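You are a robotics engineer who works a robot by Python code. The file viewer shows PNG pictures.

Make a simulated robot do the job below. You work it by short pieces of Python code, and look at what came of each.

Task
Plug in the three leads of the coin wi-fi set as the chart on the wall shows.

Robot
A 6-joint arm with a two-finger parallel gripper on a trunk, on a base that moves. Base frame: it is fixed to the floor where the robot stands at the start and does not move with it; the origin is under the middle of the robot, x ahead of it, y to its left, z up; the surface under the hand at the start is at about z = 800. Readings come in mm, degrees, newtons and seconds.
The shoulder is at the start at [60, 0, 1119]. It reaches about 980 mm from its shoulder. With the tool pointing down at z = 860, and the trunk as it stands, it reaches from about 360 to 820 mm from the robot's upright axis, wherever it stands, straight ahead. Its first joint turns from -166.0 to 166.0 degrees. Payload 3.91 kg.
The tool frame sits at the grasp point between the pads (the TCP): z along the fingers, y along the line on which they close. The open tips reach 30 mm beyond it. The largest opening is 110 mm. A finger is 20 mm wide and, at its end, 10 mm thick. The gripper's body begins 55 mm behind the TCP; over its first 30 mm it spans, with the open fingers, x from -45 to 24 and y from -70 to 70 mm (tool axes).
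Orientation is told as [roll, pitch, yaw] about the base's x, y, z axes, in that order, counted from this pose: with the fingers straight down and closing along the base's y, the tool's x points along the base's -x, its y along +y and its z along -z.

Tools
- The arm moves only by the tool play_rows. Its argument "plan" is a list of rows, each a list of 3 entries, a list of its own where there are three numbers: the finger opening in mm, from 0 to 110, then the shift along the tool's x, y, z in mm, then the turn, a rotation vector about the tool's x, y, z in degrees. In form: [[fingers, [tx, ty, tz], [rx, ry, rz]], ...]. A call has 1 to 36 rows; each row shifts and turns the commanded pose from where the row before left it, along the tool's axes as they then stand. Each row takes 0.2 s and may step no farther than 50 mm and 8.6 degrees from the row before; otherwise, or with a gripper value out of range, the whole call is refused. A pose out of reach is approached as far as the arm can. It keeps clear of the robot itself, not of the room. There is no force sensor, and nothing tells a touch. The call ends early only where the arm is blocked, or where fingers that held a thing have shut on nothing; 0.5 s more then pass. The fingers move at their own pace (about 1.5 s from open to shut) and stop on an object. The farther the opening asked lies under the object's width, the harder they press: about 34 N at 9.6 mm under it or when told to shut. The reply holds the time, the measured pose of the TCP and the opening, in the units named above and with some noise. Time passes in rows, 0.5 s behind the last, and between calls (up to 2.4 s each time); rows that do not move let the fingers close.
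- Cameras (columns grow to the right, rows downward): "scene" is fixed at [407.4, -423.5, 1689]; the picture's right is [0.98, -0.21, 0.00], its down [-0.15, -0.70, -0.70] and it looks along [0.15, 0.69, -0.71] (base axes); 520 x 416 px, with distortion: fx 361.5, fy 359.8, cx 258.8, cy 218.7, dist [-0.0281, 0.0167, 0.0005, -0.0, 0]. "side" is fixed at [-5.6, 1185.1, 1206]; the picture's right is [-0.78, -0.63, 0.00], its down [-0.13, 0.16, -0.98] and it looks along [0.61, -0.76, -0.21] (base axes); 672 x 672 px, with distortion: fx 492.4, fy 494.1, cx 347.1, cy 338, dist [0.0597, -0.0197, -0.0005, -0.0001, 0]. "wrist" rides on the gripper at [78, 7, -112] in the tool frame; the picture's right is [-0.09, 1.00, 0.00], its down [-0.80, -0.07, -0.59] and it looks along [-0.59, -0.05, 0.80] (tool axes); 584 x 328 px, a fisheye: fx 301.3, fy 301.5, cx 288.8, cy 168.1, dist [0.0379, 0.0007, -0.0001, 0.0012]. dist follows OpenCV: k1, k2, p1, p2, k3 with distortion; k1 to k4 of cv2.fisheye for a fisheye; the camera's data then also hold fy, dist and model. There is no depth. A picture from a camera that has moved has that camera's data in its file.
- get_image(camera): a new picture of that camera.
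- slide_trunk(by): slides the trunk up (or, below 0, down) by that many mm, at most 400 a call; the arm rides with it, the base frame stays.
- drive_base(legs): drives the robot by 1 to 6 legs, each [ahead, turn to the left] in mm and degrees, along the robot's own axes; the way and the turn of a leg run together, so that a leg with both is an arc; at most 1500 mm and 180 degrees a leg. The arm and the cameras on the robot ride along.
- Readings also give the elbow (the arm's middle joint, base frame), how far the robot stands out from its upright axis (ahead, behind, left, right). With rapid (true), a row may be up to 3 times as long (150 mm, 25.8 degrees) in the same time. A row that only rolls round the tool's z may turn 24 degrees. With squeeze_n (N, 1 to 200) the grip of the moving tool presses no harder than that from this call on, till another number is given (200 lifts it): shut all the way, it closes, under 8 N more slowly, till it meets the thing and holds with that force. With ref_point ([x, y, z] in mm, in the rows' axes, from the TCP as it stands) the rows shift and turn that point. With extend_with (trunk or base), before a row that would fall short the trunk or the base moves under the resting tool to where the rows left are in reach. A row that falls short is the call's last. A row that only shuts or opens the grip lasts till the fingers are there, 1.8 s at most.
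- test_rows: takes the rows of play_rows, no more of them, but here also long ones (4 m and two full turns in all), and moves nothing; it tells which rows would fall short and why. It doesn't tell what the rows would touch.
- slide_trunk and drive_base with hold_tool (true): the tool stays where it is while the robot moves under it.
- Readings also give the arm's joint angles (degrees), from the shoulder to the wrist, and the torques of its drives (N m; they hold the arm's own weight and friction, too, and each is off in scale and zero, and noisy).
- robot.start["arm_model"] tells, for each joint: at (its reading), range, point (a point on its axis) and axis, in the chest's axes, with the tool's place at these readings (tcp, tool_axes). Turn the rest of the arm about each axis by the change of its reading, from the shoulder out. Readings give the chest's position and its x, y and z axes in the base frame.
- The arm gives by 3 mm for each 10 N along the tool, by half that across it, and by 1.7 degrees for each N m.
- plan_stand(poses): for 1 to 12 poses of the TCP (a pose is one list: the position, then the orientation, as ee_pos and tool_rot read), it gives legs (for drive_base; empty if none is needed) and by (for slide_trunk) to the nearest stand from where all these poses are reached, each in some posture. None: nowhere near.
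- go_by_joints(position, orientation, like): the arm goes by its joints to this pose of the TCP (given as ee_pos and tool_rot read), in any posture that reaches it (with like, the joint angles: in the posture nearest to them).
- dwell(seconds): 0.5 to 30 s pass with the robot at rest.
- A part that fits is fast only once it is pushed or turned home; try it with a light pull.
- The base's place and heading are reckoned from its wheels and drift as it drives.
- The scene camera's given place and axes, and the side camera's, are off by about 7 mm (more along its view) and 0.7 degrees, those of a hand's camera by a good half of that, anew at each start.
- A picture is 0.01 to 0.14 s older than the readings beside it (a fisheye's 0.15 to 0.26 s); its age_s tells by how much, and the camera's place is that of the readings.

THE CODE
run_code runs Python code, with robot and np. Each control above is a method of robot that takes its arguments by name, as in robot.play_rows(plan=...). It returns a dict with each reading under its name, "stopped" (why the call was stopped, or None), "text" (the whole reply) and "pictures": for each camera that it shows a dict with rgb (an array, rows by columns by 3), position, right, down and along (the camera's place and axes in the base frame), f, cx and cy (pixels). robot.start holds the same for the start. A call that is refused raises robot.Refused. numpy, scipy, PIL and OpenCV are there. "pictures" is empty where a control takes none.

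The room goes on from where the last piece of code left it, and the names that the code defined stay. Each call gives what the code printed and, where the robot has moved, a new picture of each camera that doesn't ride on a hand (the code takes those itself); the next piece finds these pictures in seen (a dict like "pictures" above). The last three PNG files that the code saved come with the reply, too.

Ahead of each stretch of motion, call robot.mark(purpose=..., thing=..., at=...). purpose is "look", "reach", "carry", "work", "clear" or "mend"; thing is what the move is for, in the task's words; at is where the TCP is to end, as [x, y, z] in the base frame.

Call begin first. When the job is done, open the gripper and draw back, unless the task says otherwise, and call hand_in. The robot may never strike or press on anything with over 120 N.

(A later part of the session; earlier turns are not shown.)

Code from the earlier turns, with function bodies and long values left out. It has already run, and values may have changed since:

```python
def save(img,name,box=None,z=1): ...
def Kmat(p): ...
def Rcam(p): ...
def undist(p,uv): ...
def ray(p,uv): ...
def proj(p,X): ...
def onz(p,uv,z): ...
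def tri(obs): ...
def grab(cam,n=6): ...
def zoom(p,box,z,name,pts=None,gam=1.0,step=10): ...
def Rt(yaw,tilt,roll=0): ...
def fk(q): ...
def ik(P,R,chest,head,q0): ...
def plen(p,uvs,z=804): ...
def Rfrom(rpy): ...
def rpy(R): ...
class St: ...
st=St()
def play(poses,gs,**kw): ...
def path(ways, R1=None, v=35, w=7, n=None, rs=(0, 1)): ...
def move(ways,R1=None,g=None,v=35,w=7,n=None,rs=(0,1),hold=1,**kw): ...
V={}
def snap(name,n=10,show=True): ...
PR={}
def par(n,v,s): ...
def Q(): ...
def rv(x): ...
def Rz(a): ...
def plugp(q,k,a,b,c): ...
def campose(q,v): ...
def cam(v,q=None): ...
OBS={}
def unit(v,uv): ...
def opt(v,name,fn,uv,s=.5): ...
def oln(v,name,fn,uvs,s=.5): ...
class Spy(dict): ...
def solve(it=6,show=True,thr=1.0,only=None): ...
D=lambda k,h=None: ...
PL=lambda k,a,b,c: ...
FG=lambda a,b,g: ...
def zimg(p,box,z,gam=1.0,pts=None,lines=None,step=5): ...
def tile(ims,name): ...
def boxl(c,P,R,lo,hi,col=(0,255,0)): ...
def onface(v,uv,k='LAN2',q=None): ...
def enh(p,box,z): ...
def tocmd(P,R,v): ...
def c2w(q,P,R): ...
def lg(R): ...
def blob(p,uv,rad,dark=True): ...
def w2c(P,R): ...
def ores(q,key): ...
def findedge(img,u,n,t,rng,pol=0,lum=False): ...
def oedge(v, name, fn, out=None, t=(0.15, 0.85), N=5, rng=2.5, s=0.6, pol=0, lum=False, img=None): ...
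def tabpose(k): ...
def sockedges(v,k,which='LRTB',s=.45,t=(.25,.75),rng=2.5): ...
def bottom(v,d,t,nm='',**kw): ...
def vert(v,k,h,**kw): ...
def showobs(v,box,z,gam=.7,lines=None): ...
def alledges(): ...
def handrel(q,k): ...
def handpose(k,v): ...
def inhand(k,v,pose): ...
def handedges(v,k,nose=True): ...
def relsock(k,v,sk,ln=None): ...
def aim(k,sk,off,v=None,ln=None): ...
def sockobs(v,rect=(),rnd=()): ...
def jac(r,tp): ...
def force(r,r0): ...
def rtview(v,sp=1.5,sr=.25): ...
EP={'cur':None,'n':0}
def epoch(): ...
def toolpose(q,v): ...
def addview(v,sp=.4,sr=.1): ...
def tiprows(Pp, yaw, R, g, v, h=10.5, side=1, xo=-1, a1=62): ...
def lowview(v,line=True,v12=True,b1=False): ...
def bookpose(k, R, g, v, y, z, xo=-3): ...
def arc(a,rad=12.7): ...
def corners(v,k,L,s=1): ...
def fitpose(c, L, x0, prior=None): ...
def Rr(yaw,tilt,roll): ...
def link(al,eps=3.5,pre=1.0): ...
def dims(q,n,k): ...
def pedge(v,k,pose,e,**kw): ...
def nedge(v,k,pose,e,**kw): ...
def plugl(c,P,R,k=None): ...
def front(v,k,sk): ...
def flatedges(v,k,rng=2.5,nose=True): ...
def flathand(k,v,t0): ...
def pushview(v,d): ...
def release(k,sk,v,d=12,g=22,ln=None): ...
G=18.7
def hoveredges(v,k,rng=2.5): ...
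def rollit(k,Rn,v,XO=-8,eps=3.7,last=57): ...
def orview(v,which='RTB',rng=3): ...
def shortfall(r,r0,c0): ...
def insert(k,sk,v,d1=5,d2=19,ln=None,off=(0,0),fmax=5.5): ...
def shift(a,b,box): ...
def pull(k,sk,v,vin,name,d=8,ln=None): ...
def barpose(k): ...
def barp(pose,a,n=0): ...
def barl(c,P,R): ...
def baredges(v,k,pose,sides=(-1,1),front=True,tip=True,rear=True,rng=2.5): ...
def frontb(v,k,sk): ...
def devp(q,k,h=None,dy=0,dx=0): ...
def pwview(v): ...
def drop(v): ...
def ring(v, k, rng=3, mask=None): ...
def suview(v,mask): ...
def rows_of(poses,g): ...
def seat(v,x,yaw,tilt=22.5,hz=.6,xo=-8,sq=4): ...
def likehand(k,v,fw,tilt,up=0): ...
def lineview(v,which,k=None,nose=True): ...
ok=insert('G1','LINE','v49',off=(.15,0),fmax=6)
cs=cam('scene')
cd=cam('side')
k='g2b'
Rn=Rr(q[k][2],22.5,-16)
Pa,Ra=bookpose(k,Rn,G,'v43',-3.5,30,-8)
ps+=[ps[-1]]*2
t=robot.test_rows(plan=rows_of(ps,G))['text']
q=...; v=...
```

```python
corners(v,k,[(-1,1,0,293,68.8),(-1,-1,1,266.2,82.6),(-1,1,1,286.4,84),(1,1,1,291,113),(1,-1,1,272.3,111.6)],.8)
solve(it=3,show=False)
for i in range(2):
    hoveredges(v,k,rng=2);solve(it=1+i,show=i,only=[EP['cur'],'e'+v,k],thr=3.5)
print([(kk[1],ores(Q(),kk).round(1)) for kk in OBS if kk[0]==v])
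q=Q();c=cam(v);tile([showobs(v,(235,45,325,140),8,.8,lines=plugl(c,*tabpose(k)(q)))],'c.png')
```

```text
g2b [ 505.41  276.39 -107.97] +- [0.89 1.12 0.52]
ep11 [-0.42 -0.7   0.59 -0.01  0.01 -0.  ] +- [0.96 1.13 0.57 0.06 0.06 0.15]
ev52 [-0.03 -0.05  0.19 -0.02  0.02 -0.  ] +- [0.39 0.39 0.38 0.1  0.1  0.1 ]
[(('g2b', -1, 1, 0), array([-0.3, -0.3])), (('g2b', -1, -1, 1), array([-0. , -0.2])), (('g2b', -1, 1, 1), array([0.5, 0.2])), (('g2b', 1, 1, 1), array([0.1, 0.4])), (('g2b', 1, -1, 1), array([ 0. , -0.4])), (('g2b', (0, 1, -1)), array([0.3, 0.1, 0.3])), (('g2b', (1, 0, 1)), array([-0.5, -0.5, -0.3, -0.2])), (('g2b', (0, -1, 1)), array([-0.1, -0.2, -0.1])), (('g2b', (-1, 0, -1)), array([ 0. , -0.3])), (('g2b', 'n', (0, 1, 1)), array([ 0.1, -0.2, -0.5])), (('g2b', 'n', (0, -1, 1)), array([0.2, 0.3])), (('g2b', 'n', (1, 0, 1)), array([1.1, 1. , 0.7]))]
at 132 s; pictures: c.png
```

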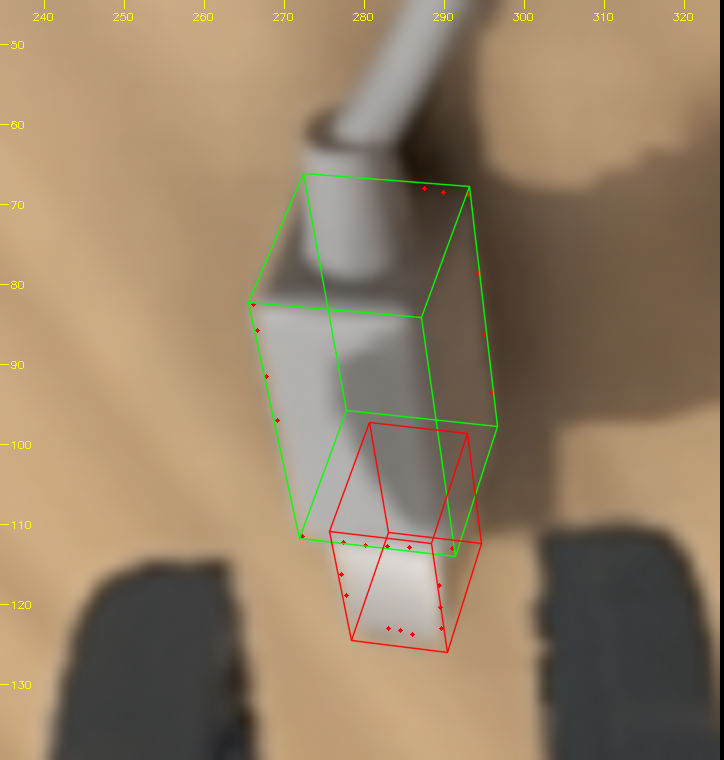

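```python
PR['ep11'][1][2]=-.25;PR['ep11'][2][2]=.3;PR['ev52'][2][2]=.2;solve(it=2,only=['ep11',k],thr=3.5)
r0=st.last;Rn=Rr(Q()[k][2],22.5,-16)
pts_=[(-3.6,26),(-3.6,19.5),(-3.6,15.2),(-3.6,12.9)]+[link(a,3.6,.8) for a in np.linspace(10,58,5)]
ps=[bookpose(k,Rn,G,v,*x,-8) for x in pts_]
robot.mark(purpose="work",thing="roll the grey plug onto its flat side between the fingers",at=ps[-1][0].tolist())
r=play(ps,[G]*len(ps));print(force(r,r0))
p=snap('v53',show=False);addview('v53',2,.3)
tile([zimg(p,(235,75,330,175),7,.7),zimg(V['v44'],(235,75,330,175),7,.7)],'b.png')
```

```text
g2b [ 505.51  276.65 -108.01] +- [0.88 1.11 0.52]
ep11 [-0.75 -0.99 -0.06 -0.01  0.01 -0.  ] +- [0.93 1.11 0.28 0.06 0.06 0.15]
t 133.7 stop None pos [511.7, 286.0, 837.2] rot [-17.2, -21.5, -101.7] open 18.8 | err [ 0.02 -0.86 -0.34] [ 0.01  0.01 -0.08] 
  q [20.7, 53.3, 0.0, 98.6, -28.3, 49.4, 113.6] tq [-0.63, -20.81, 0.27, -2.47, -0.28, 0.34, 0.08] chest [-7.2, 469.9, 1118.8]
[-0.01  1.41  1.29]
at 134 s; pictures: scene, side, b.png
```

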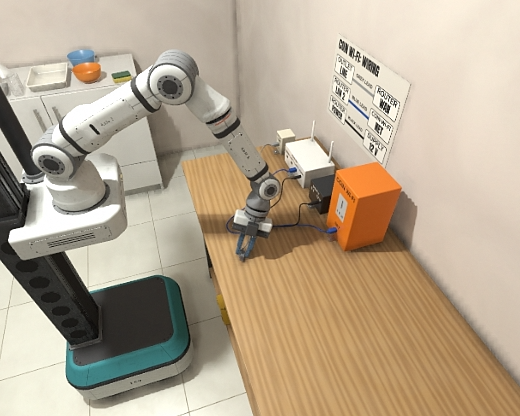

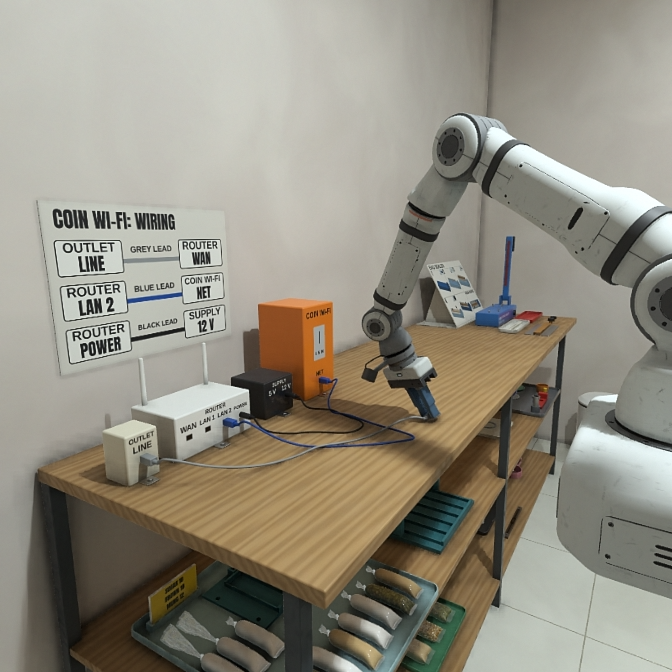

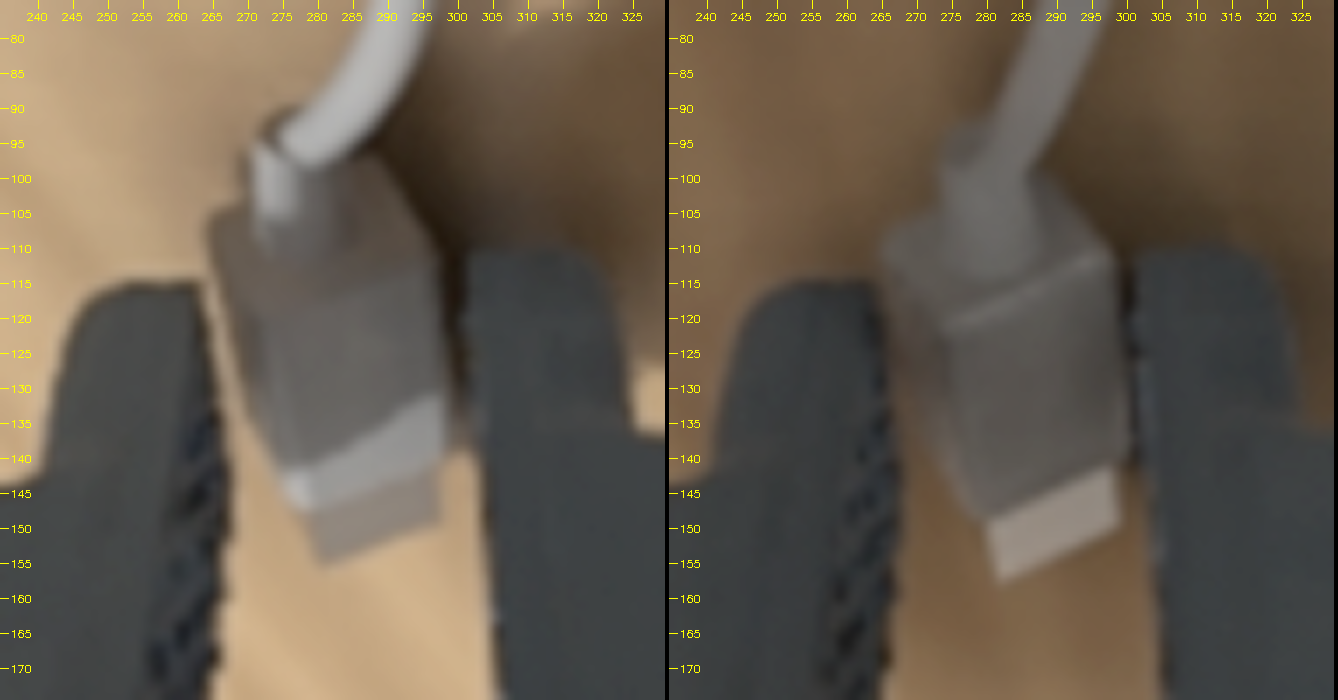

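```python
r=play([(st.P,st.R)],[0],squeeze_n=5);print(force(r,r0))
p=snap('v54',show=False);addview('v54',.5,.15)
tile([zimg(p,(245,75,325,175),7,.7),zimg(V['v24'],(245,75,325,175),7,.6)],'b.png')
```

```text
t 134.7 stop None pos [511.8, 286.2, 837.3] rot [-17.3, -21.5, -101.7] open 15.9 | err [ 0.12 -0.66 -0.24] [ 0.03  0.1  -0.12] 
  q [20.7, 53.3, 0.0, 98.5, -28.3, 49.5, 113.5] tq [-0.39, -20.1, 0.71, -2.97, -0.18, 0.24, -0.02] chest [-7.3, 469.8, 1118.9]
[ 0.46  0.78 -0.11]
at 135 s; pictures: scene, side, b.png
```

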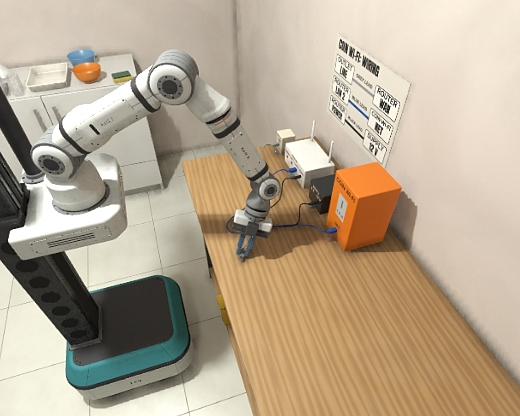

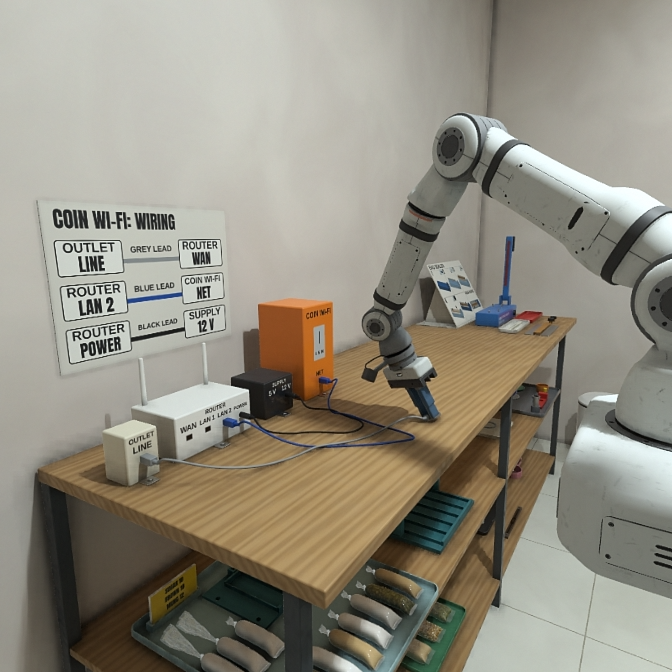

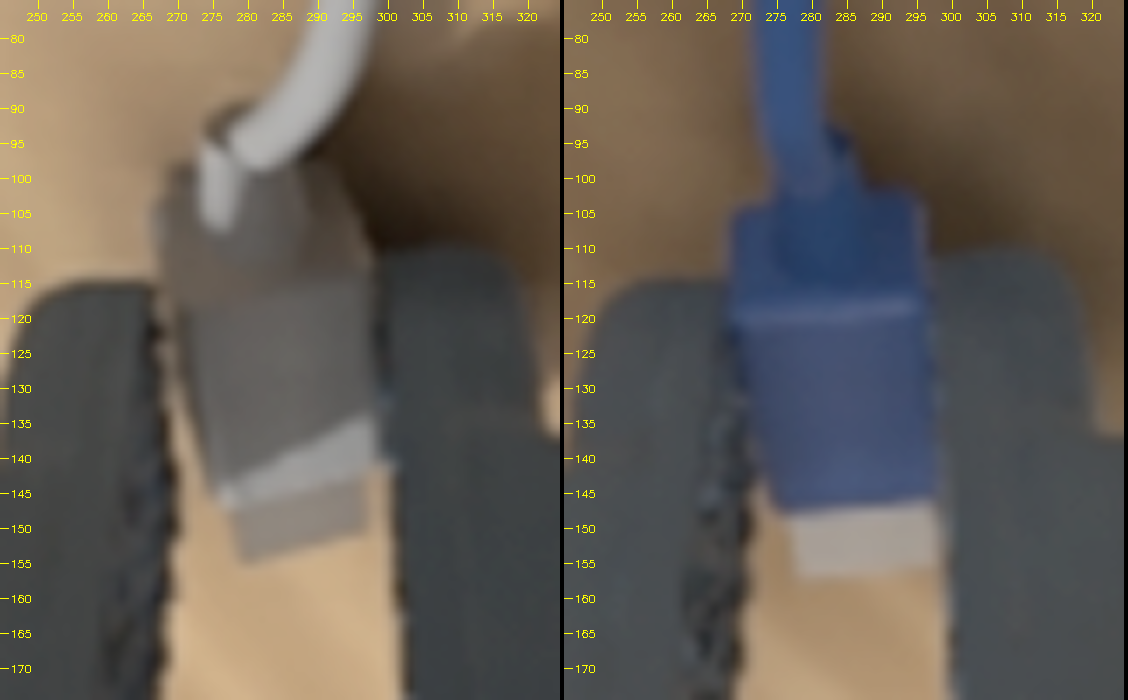

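```python
q=Q();x=plugp(q,k,0,0,0)+Rz(q[k][2])@[0,-5.5,9]
r=seat('v54',x,q[k][2],xo=-8);print(force(r,r0))
v='v55';p=snap(v,show=False);addview(v,1.5,.25)
tile([zimg(p,(245,75,325,175),6,.7),zimg(V['v46'],(245,75,325,175),6,.7),zimg(V['v16'],(245,75,325,175),6,.6)],'b.png')
tile([zimg(p['side'],(395,390,455,435),14,.8)],'c.png')
```

```text
[-1.73  0.48 -6.25]
t 136.2 stop None pos [501.2, 288.8, 833.4] rot [-0.2, -22.7, -108.2] open 15.2 | err [-0.53 -1.25  0.9 ] [-0.17  0.28 -0.16] 
  q [20.0, 48.5, 0.0, 111.0, -47.2, 31.5, 137.9] tq [-0.52, -17.49, 0.53, -1.66, 0.16, 0.09, -0.02] chest [-7.4, 469.8, 1118.9]
[-0.74  1.69 -4.3 ]
at 136 s; pictures: scene, side, b.png, c.png
```

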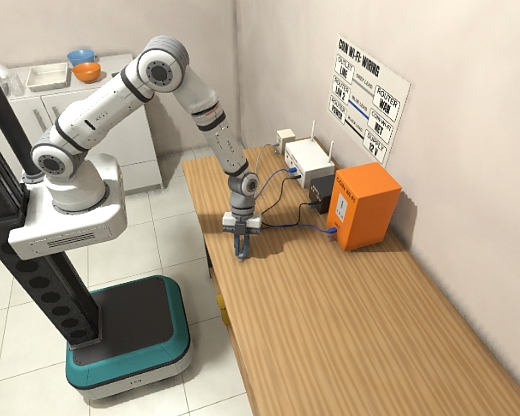

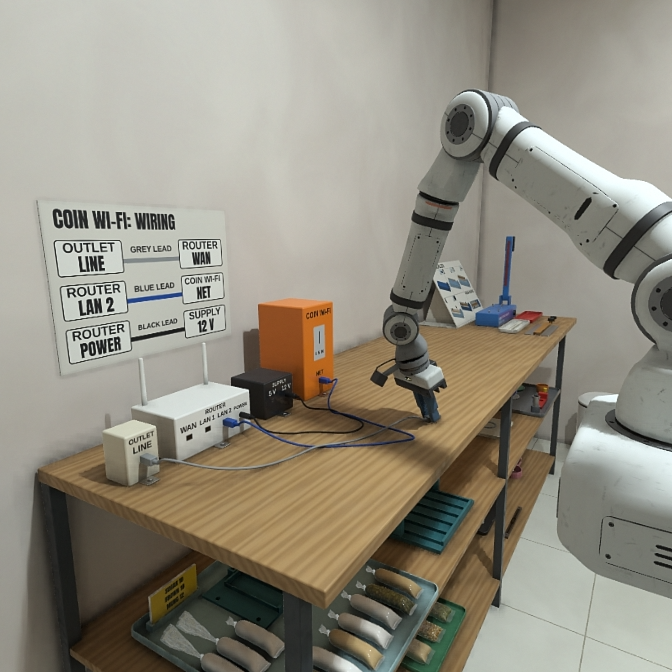

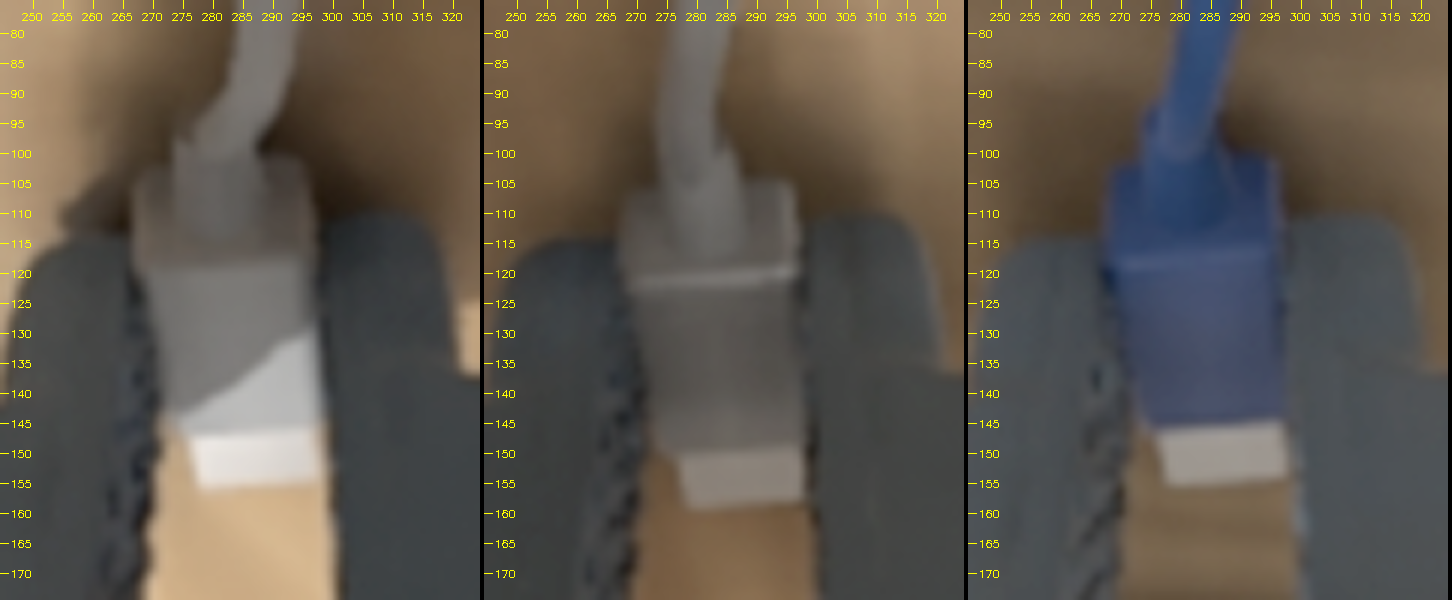

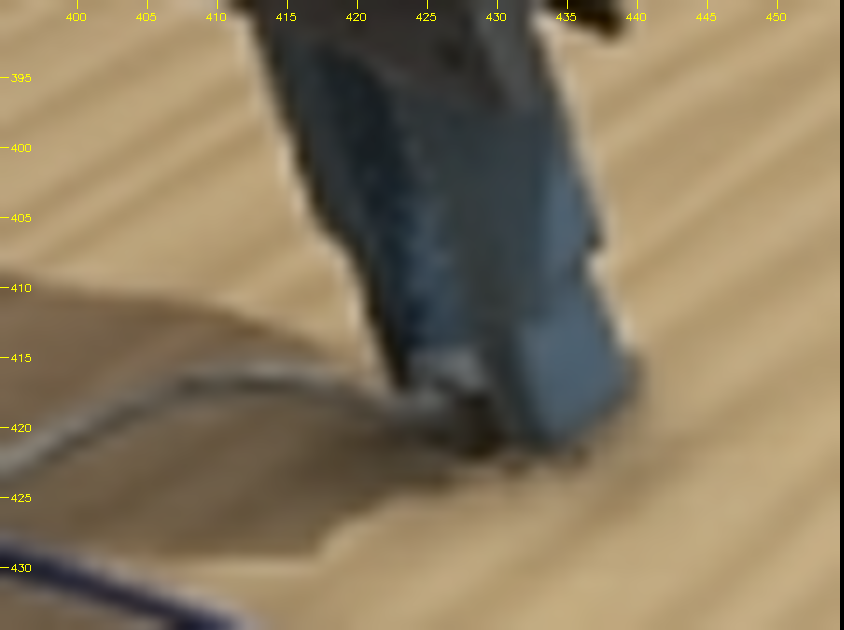

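```python
likehand('G2',v,-.2,22.7,.4)
Pc,Rc=aim('G2','WAN',[-24,0,3],'v49')
robot.mark(purpose="carry",thing="grey lead's plug to ROUTER WAN",at=aim('G2','WAN',[13,0,0],'v49')[0].tolist())
P0=st.P.copy();st.P=P0+[0,0,1.5]
PS=path([st.P+[10,25,110],np.array([640,480,945.]),Pc+Rz(7)@[-22,-15,50],Pc],Rc,v=28,w=6.8,rs=(.08,.85));st.P=P0
ps=[(P0+[0,0,.7],st.R),(P0+[0,0,1.5],st.R)]+PS+[PS[-1]]*2;print(len(ps),[x[0].round() for x in PS[::3]])
t=robot.test_rows(plan=rows_of(ps,0))['text'];print(t)
if t.startswith('every'):
    r=play(ps,[0]*len(ps),squeeze_n=200)
    epoch();v='v56';p=snap(v);addview(v);front(v,'G2','WAN')
```

```text
hB2 [ 2.03  0.13 31.1  22.45 -0.03] +- [0.34 0.19 0.6  0.49 0.29]
hG2 [ 2.11 -0.   30.27 22.92 -0.03] +- [0.35 0.17 0.64 0.58 0.2 ]
33 [array([502., 290., 836.]), array([507., 299., 859.]), array([528., 334., 895.]), array([561., 389., 917.]), array([592., 448., 926.]), array([622., 509., 927.]), array([648., 571., 922.]), array([672., 633., 910.]), array([691., 681., 891.]), array([699., 698., 874.])]
every row is in reach
t 142.9 stop None pos [700.5, 696.9, 871.8] rot [0.3, -23.0, 6.4] open 13.8 | err [ 0.49 -1.36 -0.63] [ 0.18  0.01 -0.07] 
  q [-13.6, 53.7, 0.0, 87.4, -17.3, 17.1, 29.4] tq [-0.57, -22.82, 0.54, -3.89, -0.01, -0.46, -0.02] chest [-7.1, 469.9, 1118.9]
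at 143 s; pictures: scene, side, a.png, b.png
```

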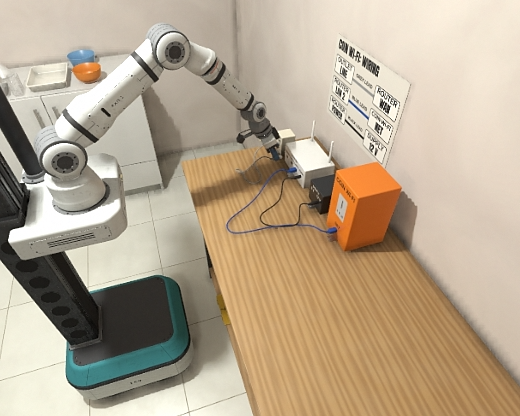

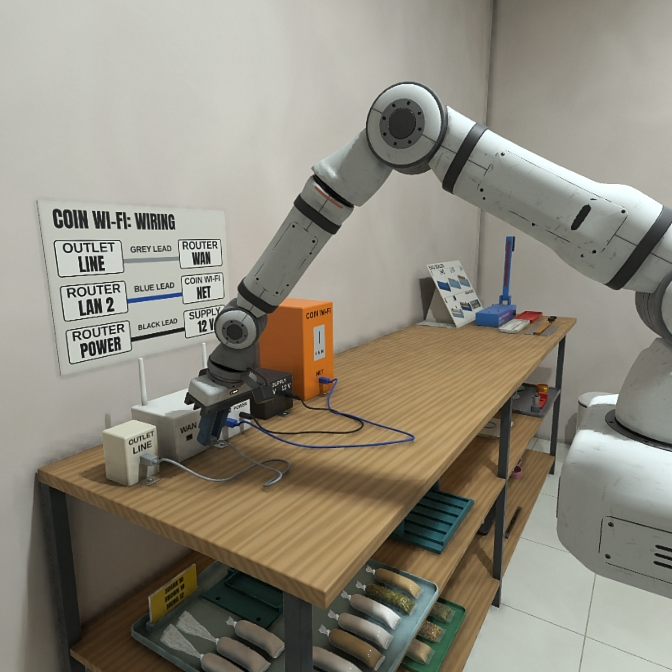

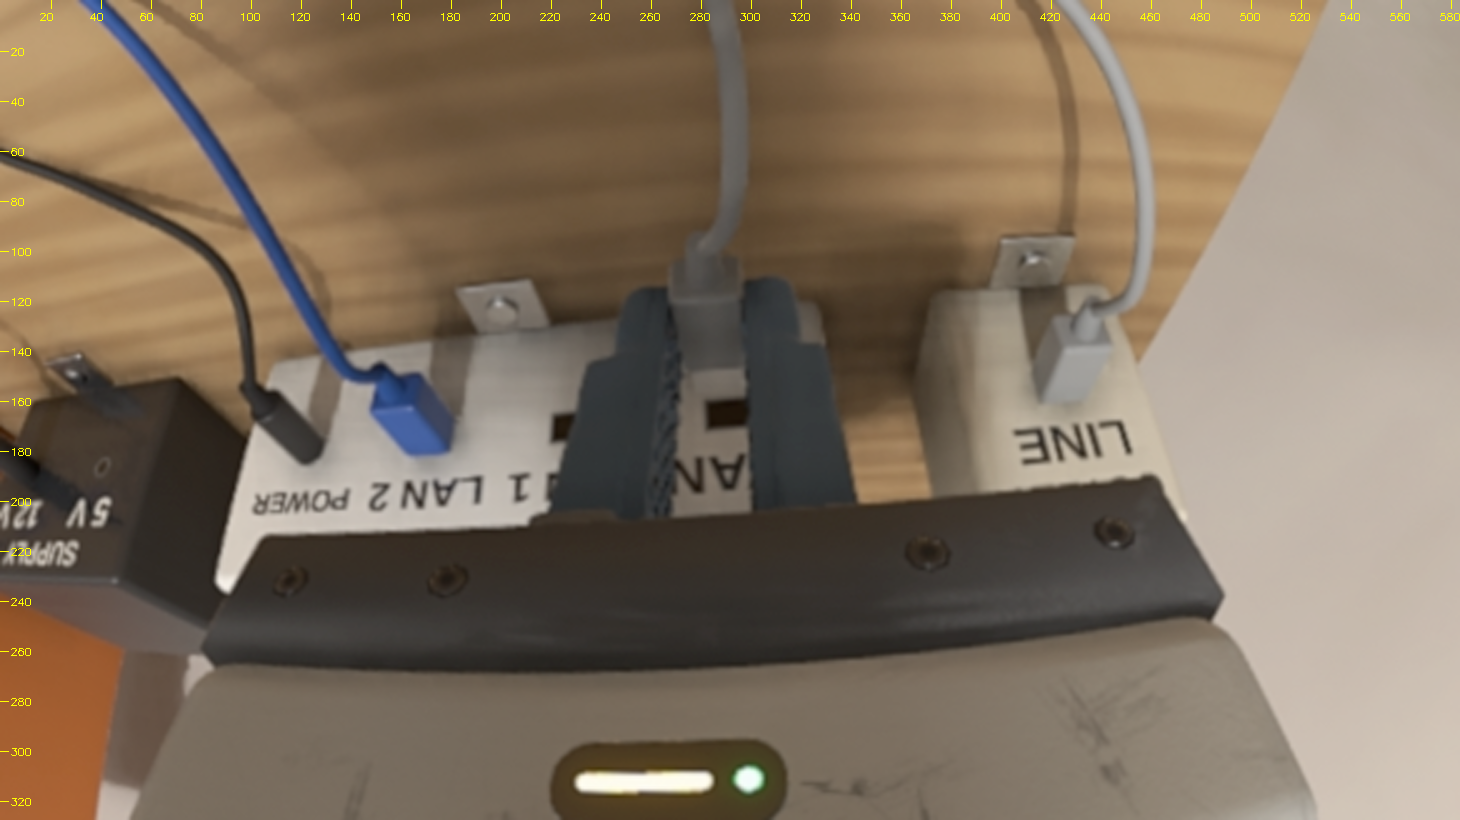

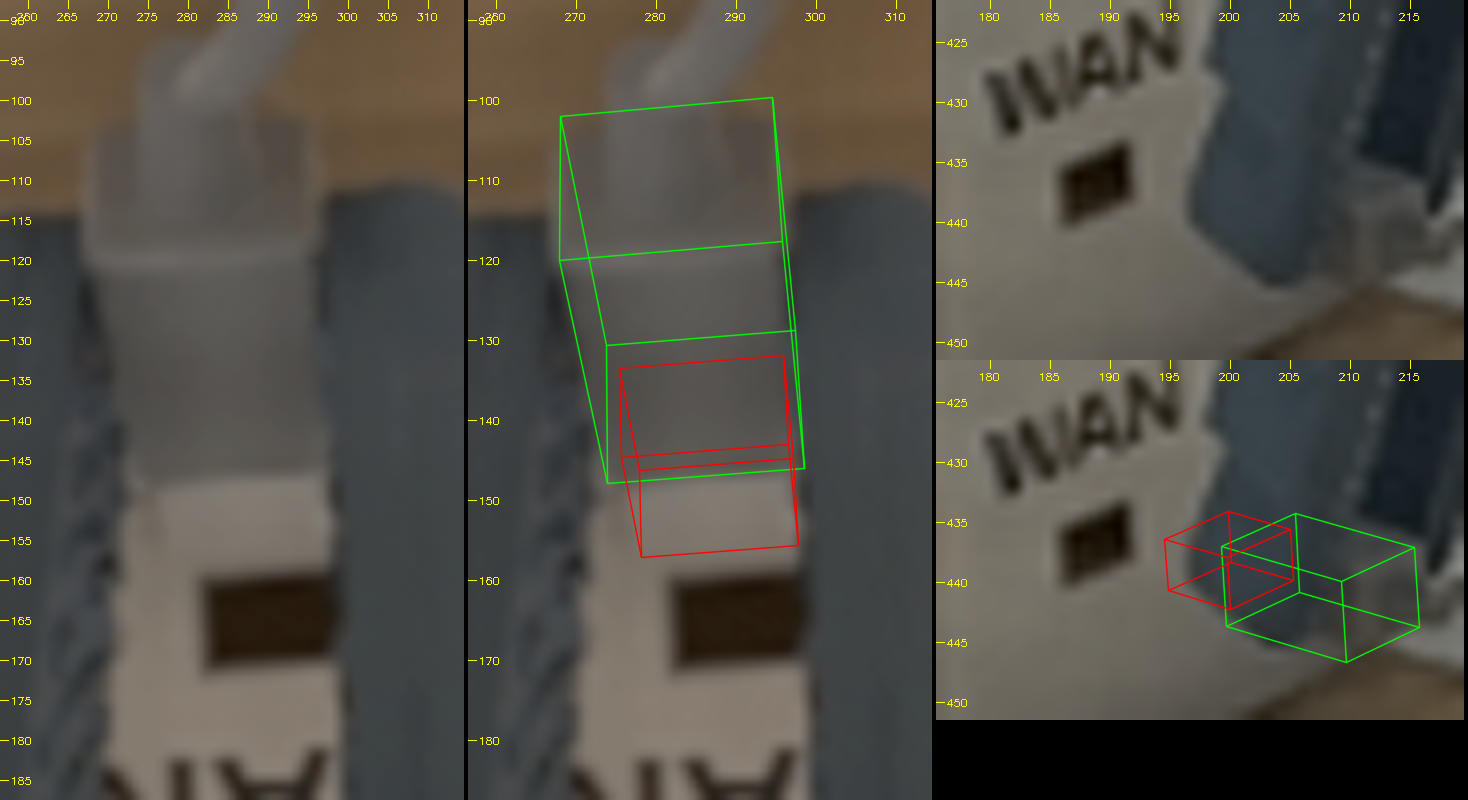

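```python
for kk in list(OBS):
    if kk[0]=='v55' and kk[1]!='grasp': OBS.pop(kk)
def wanview(v,which,k=None,nose=True):
    for i in range(2):
        if which: sockedges(v,'WAN',which,t=(.2,.65),s=.3,rng=3)
        sockedges(v,'LAN1','R',rng=3)
        u,sc=ring(v,'V5',2.5);print(u,round(sc,1))
        if sc>5: opt(v,'V5',D('V5'),u,.3)
        bottom(v,'rt',(.22,.33),'a',N=3,rng=3);bottom(v,'rt',(.58,.66),'b',N=3,rng=3);vert(v,'rtR',(42,70),lum=True,rng=3);vert(v,'ouL',(45,68),lum=True);bottom(v,'ou',(.1,.28),'a',N=2)
        if k and i: flatedges(v,k,nose=nose)
        solve(it=2,show=i,only=['h%s'%k],thr=3.5)
wanview(v,'RTB','G2',False);print(relsock('G2',v,'WAN'))
Pc,Rc=aim('G2','WAN',[-5,0,0],v)
r=move([Pc+Rz(7)@[-10,0,0],Pc],Rc,v=8,hold=1)
v='v57';p=snap(v,show=False);addview(v,.5,.12);wanview(v,'T','G2');print(relsock('G2',v,'WAN'),[(kk[1],ores(Q(),kk).round(1)) for kk in OBS if kk[0]==v])
front(v,'G2','WAN')
```

```text
[ 40.47 186.42] 9.8
[ 40.45 186.51] 9.8
hG2 [ 1.8   0.09 29.82 22.57 -0.  ] +- [0.35 0.2  0.66 0.72 0.2 ]
(array([-24.21,  -0.23,   5.43]), array([ 0.32, -0.42, -0.39]))
t 144.1 stop None pos [719.0, 699.5, 866.7] rot [-0.1, -22.7, 7.2] open 13.8 | err [-0.27 -1.21 -0.56] [ 0.15 -0.11  0.18] 
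  q [-13.3, 56.3, 0.0, 82.5, -15.3, 19.6, 26.3] tq [-0.35, -23.45, 0.54, -4.2, -0.03, -0.42, 0.02] chest [-7.0, 469.9, 1118.9]
[ 24.06 178.86] 10.5
[ 24.06 178.85] 10.6
hG2 [ 1.8   0.   29.73 22.56 -0.03] +- [0.34 0.17 0.63 0.56 0.2 ]
(array([-5.73,  0.12,  0.12]), array([-0.12, -0.02,  0.02])) [('V5', array([-0.1, -0.2])), (('WAN', 'T'), array([-0. , -0.1, -0.1])), (('LAN1', 'R'), array([0.1, 0.1, 0.1])), (('rt', 'bot', 'a'), array([-2.8,  0.3,  0.3])), (('rt', 'bot', 'b'), array([0.6, 0.6, 0.8])), (('rtR', 'vert'), array([-0.1, -0.1,  0. ,  0.1,  0.1])), (('ouL', 'vert'), array([-0.1, -0.1,  0. , -0.2, -0.3])), (('ou', 'bot', 'a'), array([-0. , -0.1])), (('G2', (1, 0, 1)), array([ 0. ,  0.1,  0. , -0.1])), (('G2', (-1, 0, -1)), array([-0.3])), (('G2', 'n', (1, 0, 1)), array([ 0.1, -0.1, -0.1, -0. ])), (('G2', 'n', (0, -1, 1)), array([-0.2, -0.3]))]
at 144 s; pictures: scene, side, b.png
```

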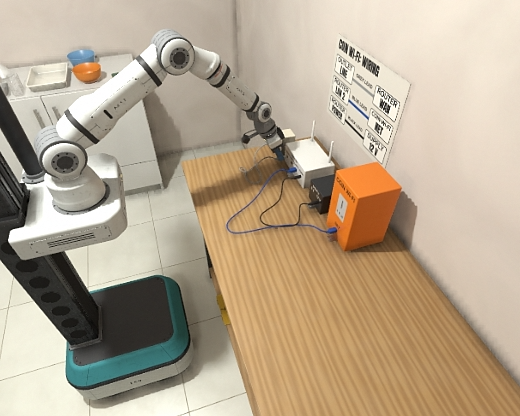

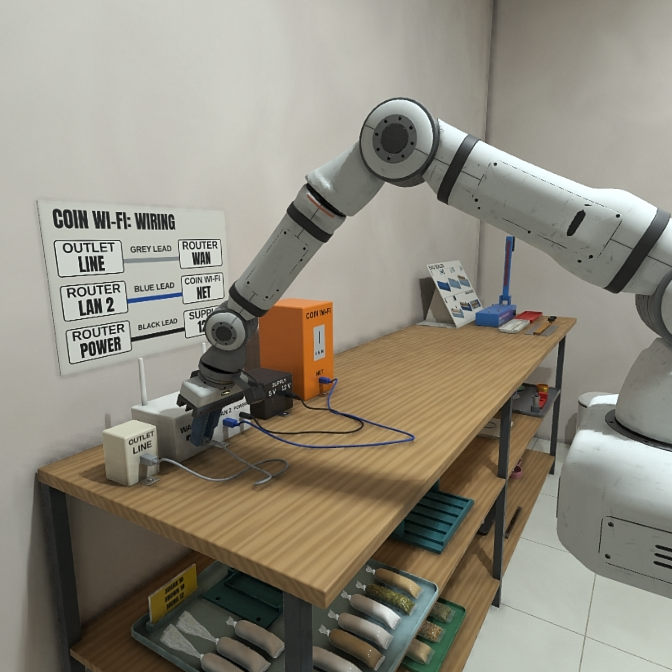

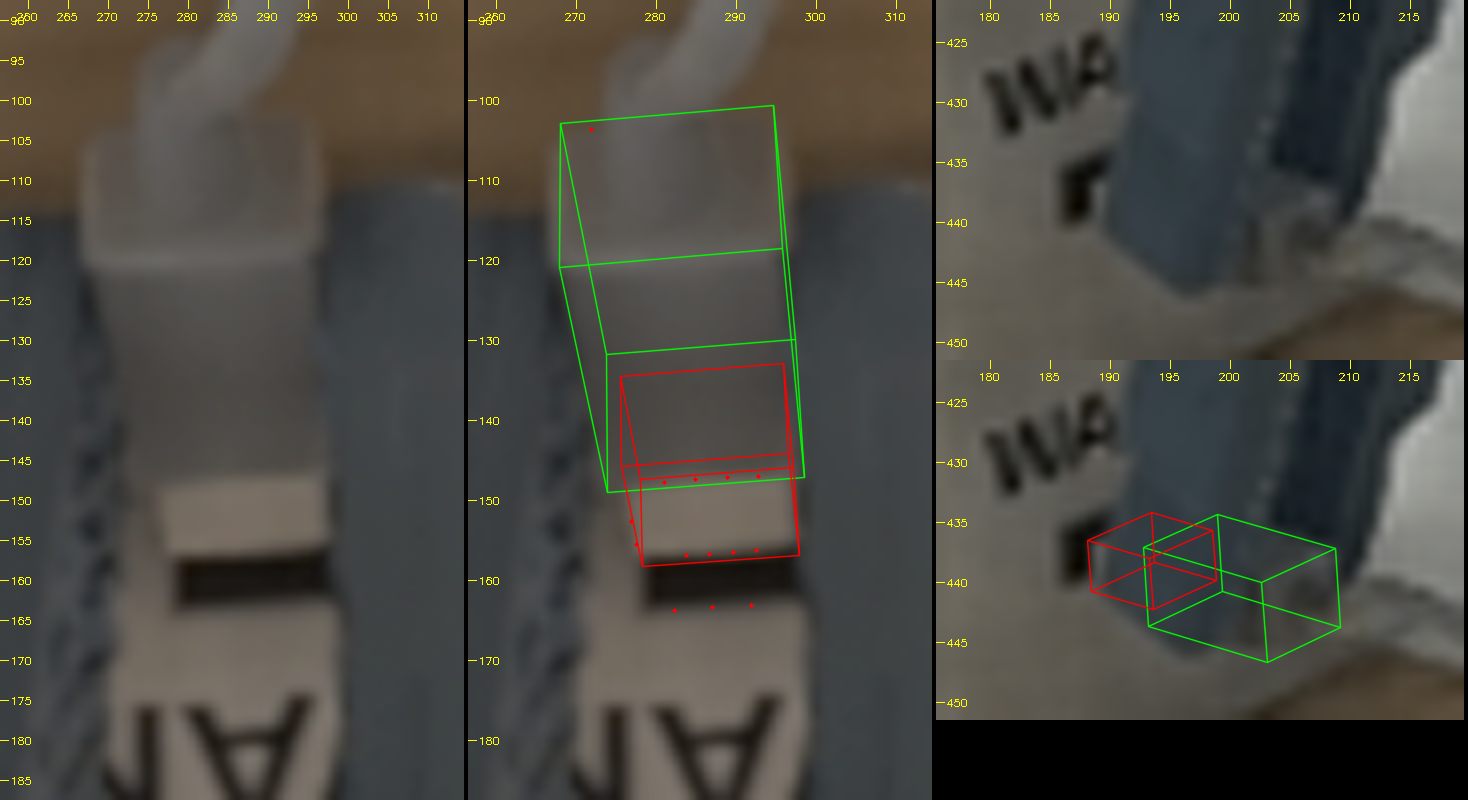

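```python
ok=insert('G2','WAN','v57',fmax=6);print(ok)
p=snap('v58')
print(V['v58']['r']['ee_pos'],V['v57']['r']['ee_pos'])
tile([zimg(V['v57'],(215,50,360,200),5,.6),zimg(p,(215,50,360,200),5,.6)],'b.png')
```

```text
t 145.5 stop None pos [726.7, 700.3, 868.0] rot [0.1, -22.5, 7.2] open 13.8 | err [-3.26 -1.53  0.84] [0.19 0.07 0.28] 
  q [-13.0, 57.4, 0.0, 79.8, -13.1, 21.4, 23.8] tq [1.45, -23.01, 0.43, -5.42, -0.23, -0.93, 0.01] chest [-9.3, 469.9, 1119.9]
F [ 4.7  -1.53 -2.12] short 3.004482301763528
t 146.8 stop None pos [737.2, 701.7, 867.5] rot [-0.1, -21.5, 7.2] open 13.8 | err [-6.66 -1.8   0.34] [-0.12  1.04  0.2 ] 
  q [-12.8, 58.9, 0.0, 76.5, -11.3, 24.0, 21.8] tq [3.4, -25.93, 0.57, -8.84, -0.89, -3.07, 0.09] chest [-10.0, 470.5, 1118.5]
F [14.12 -2.49 -1.96]
True
[737.2, 701.7, 867.5] [719.0, 699.5, 866.7]
at 147 s; pictures: scene, side, a.png, b.png
```

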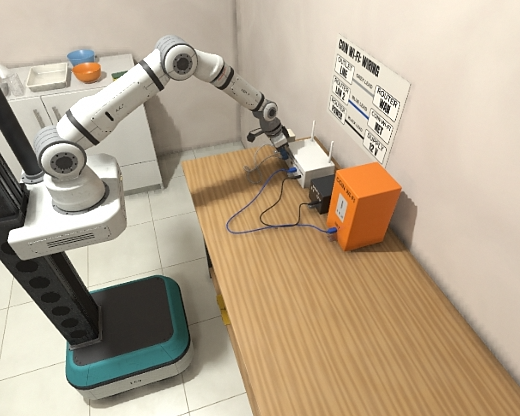

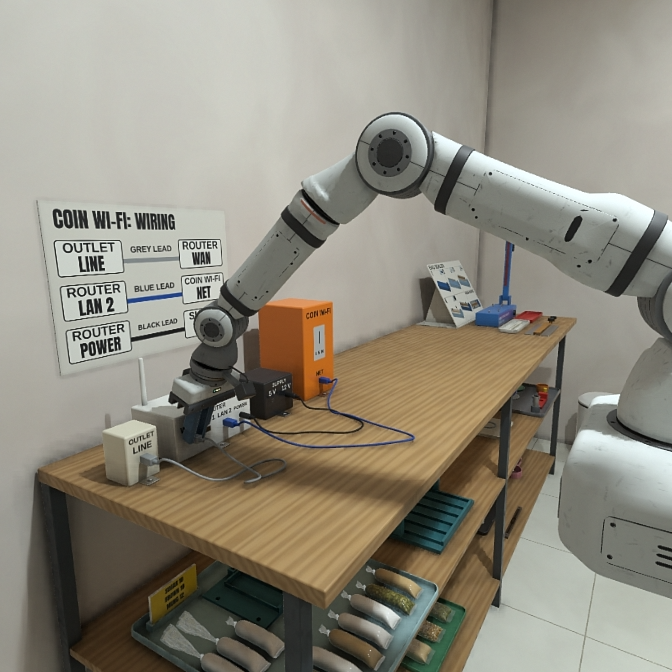

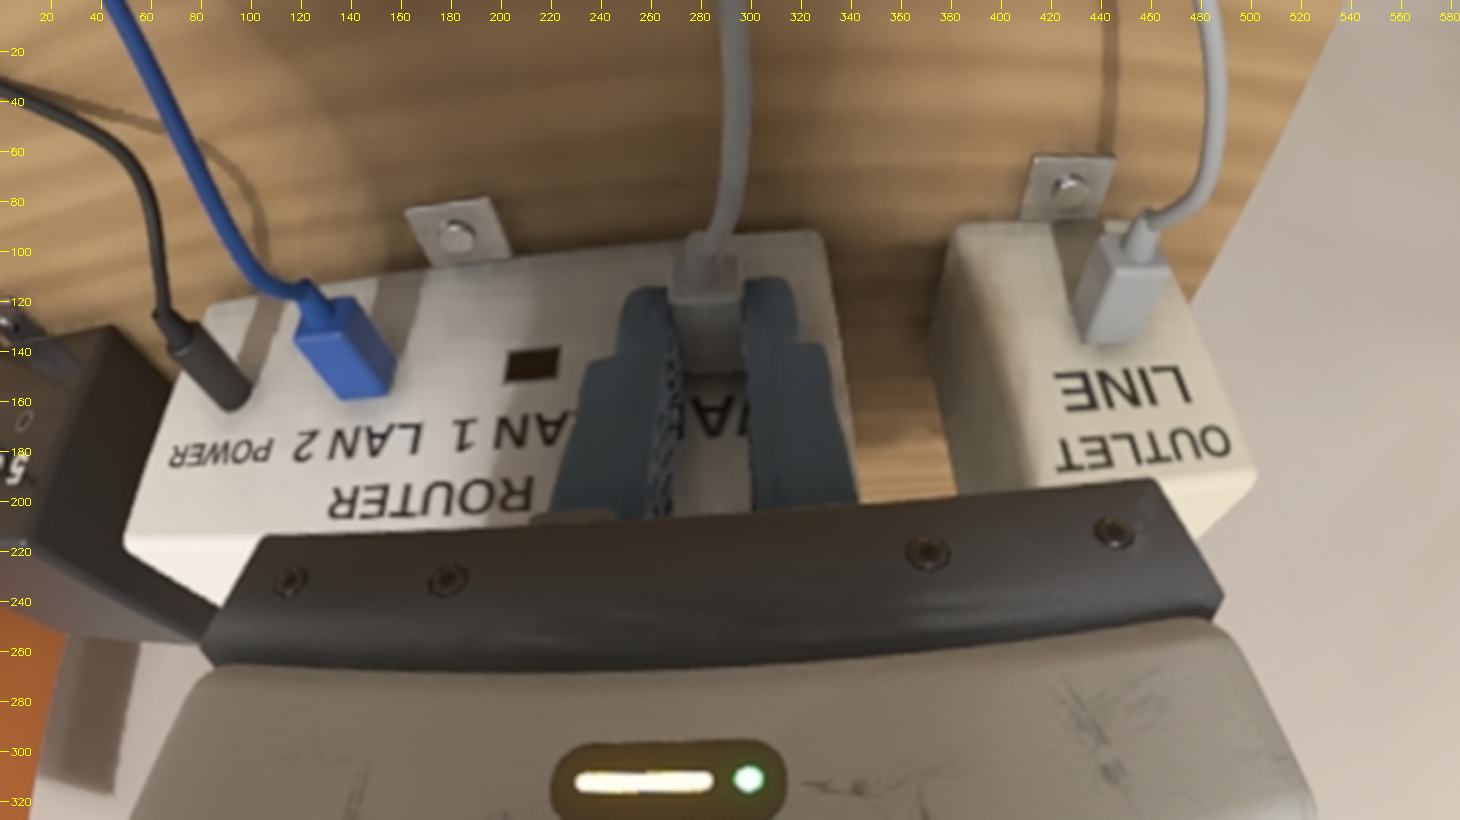

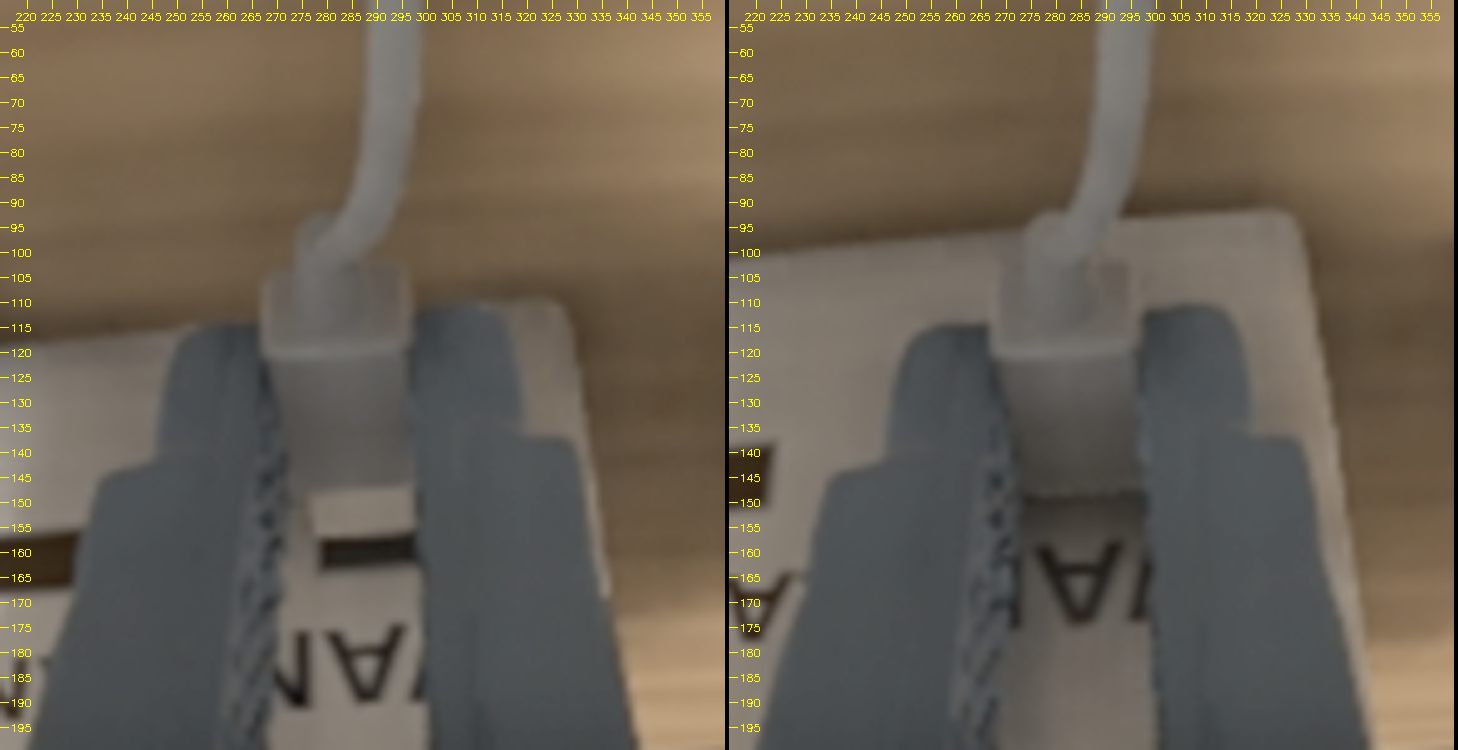

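```python
pull('G2','WAN','v57','v58','v59')
```

```text
t 147.9 stop None pos [735.7, 702.4, 866.8] rot [0.0, -23.0, 7.1] open 13.8 | err [ 2.76  0.22 -0.36] [ 0.16 -0.44  0.14] 
  q [-12.9, 58.1, 0.0, 78.5, -13.4, 21.4, 24.1] tq [-1.38, -22.04, 0.37, -2.68, 0.17, 0.7, 0.07] chest [-7.5, 471.0, 1119.1]
F [-4.86  0.33  0.2 ]
label shift px (array([0.09, 0.56], dtype=float32), 0.994) plug shift (array([-0.07, -0.01], dtype=float32), 0.963)
at 148 s; pictures: scene, side, b.png
```

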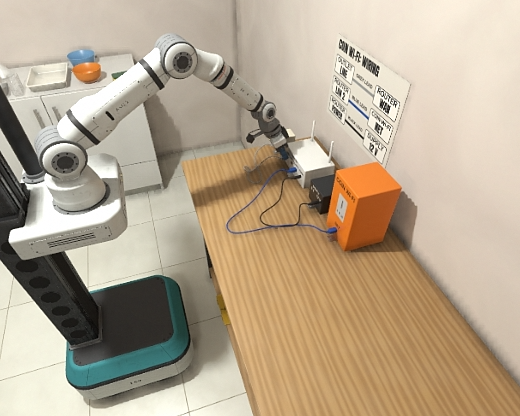

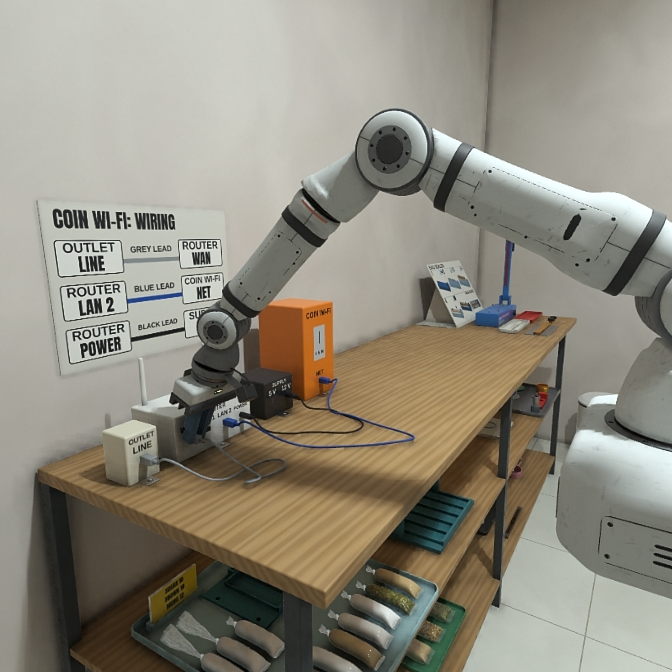

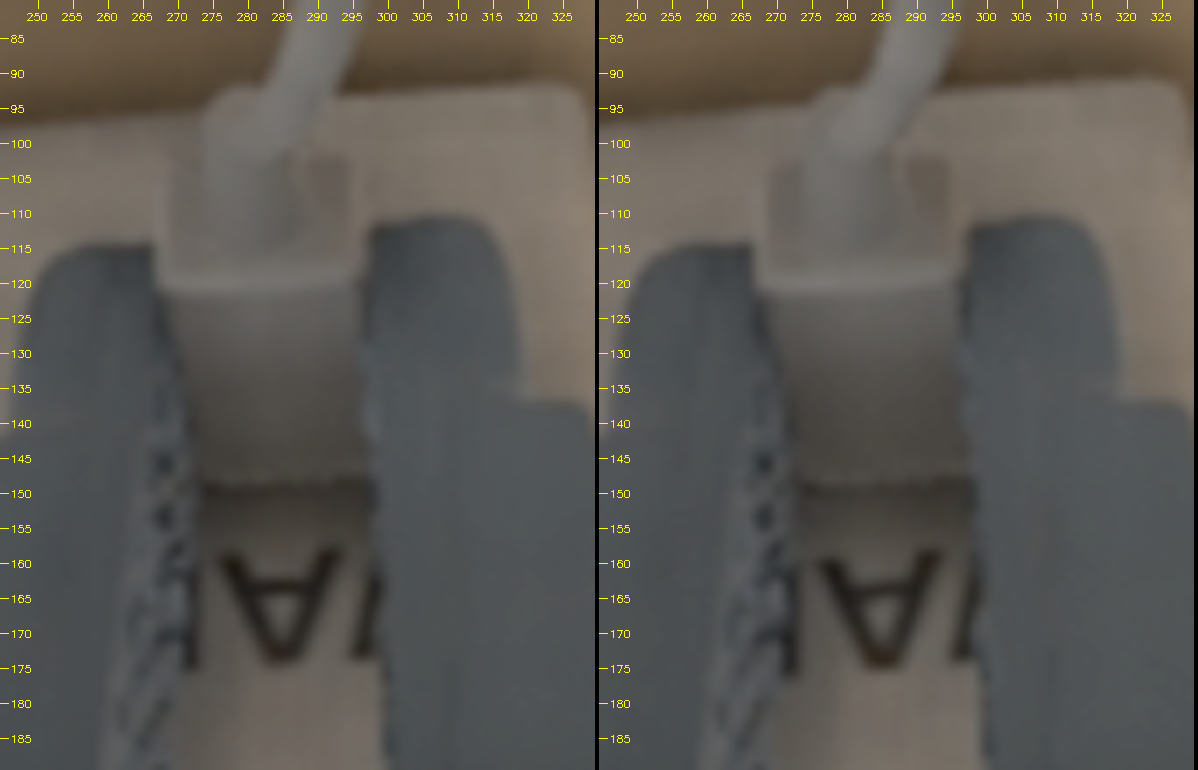

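```python
try:
    addview('v58',6,.6); addview('v59',6,.6)
    print(front('v58','G2','WAN')); print(front('v59','G2','WAN'))
except Exception as e:
    import traceback; traceback.print_exc()
```

```text
None
None
at 148 s; pictures: b.png
```

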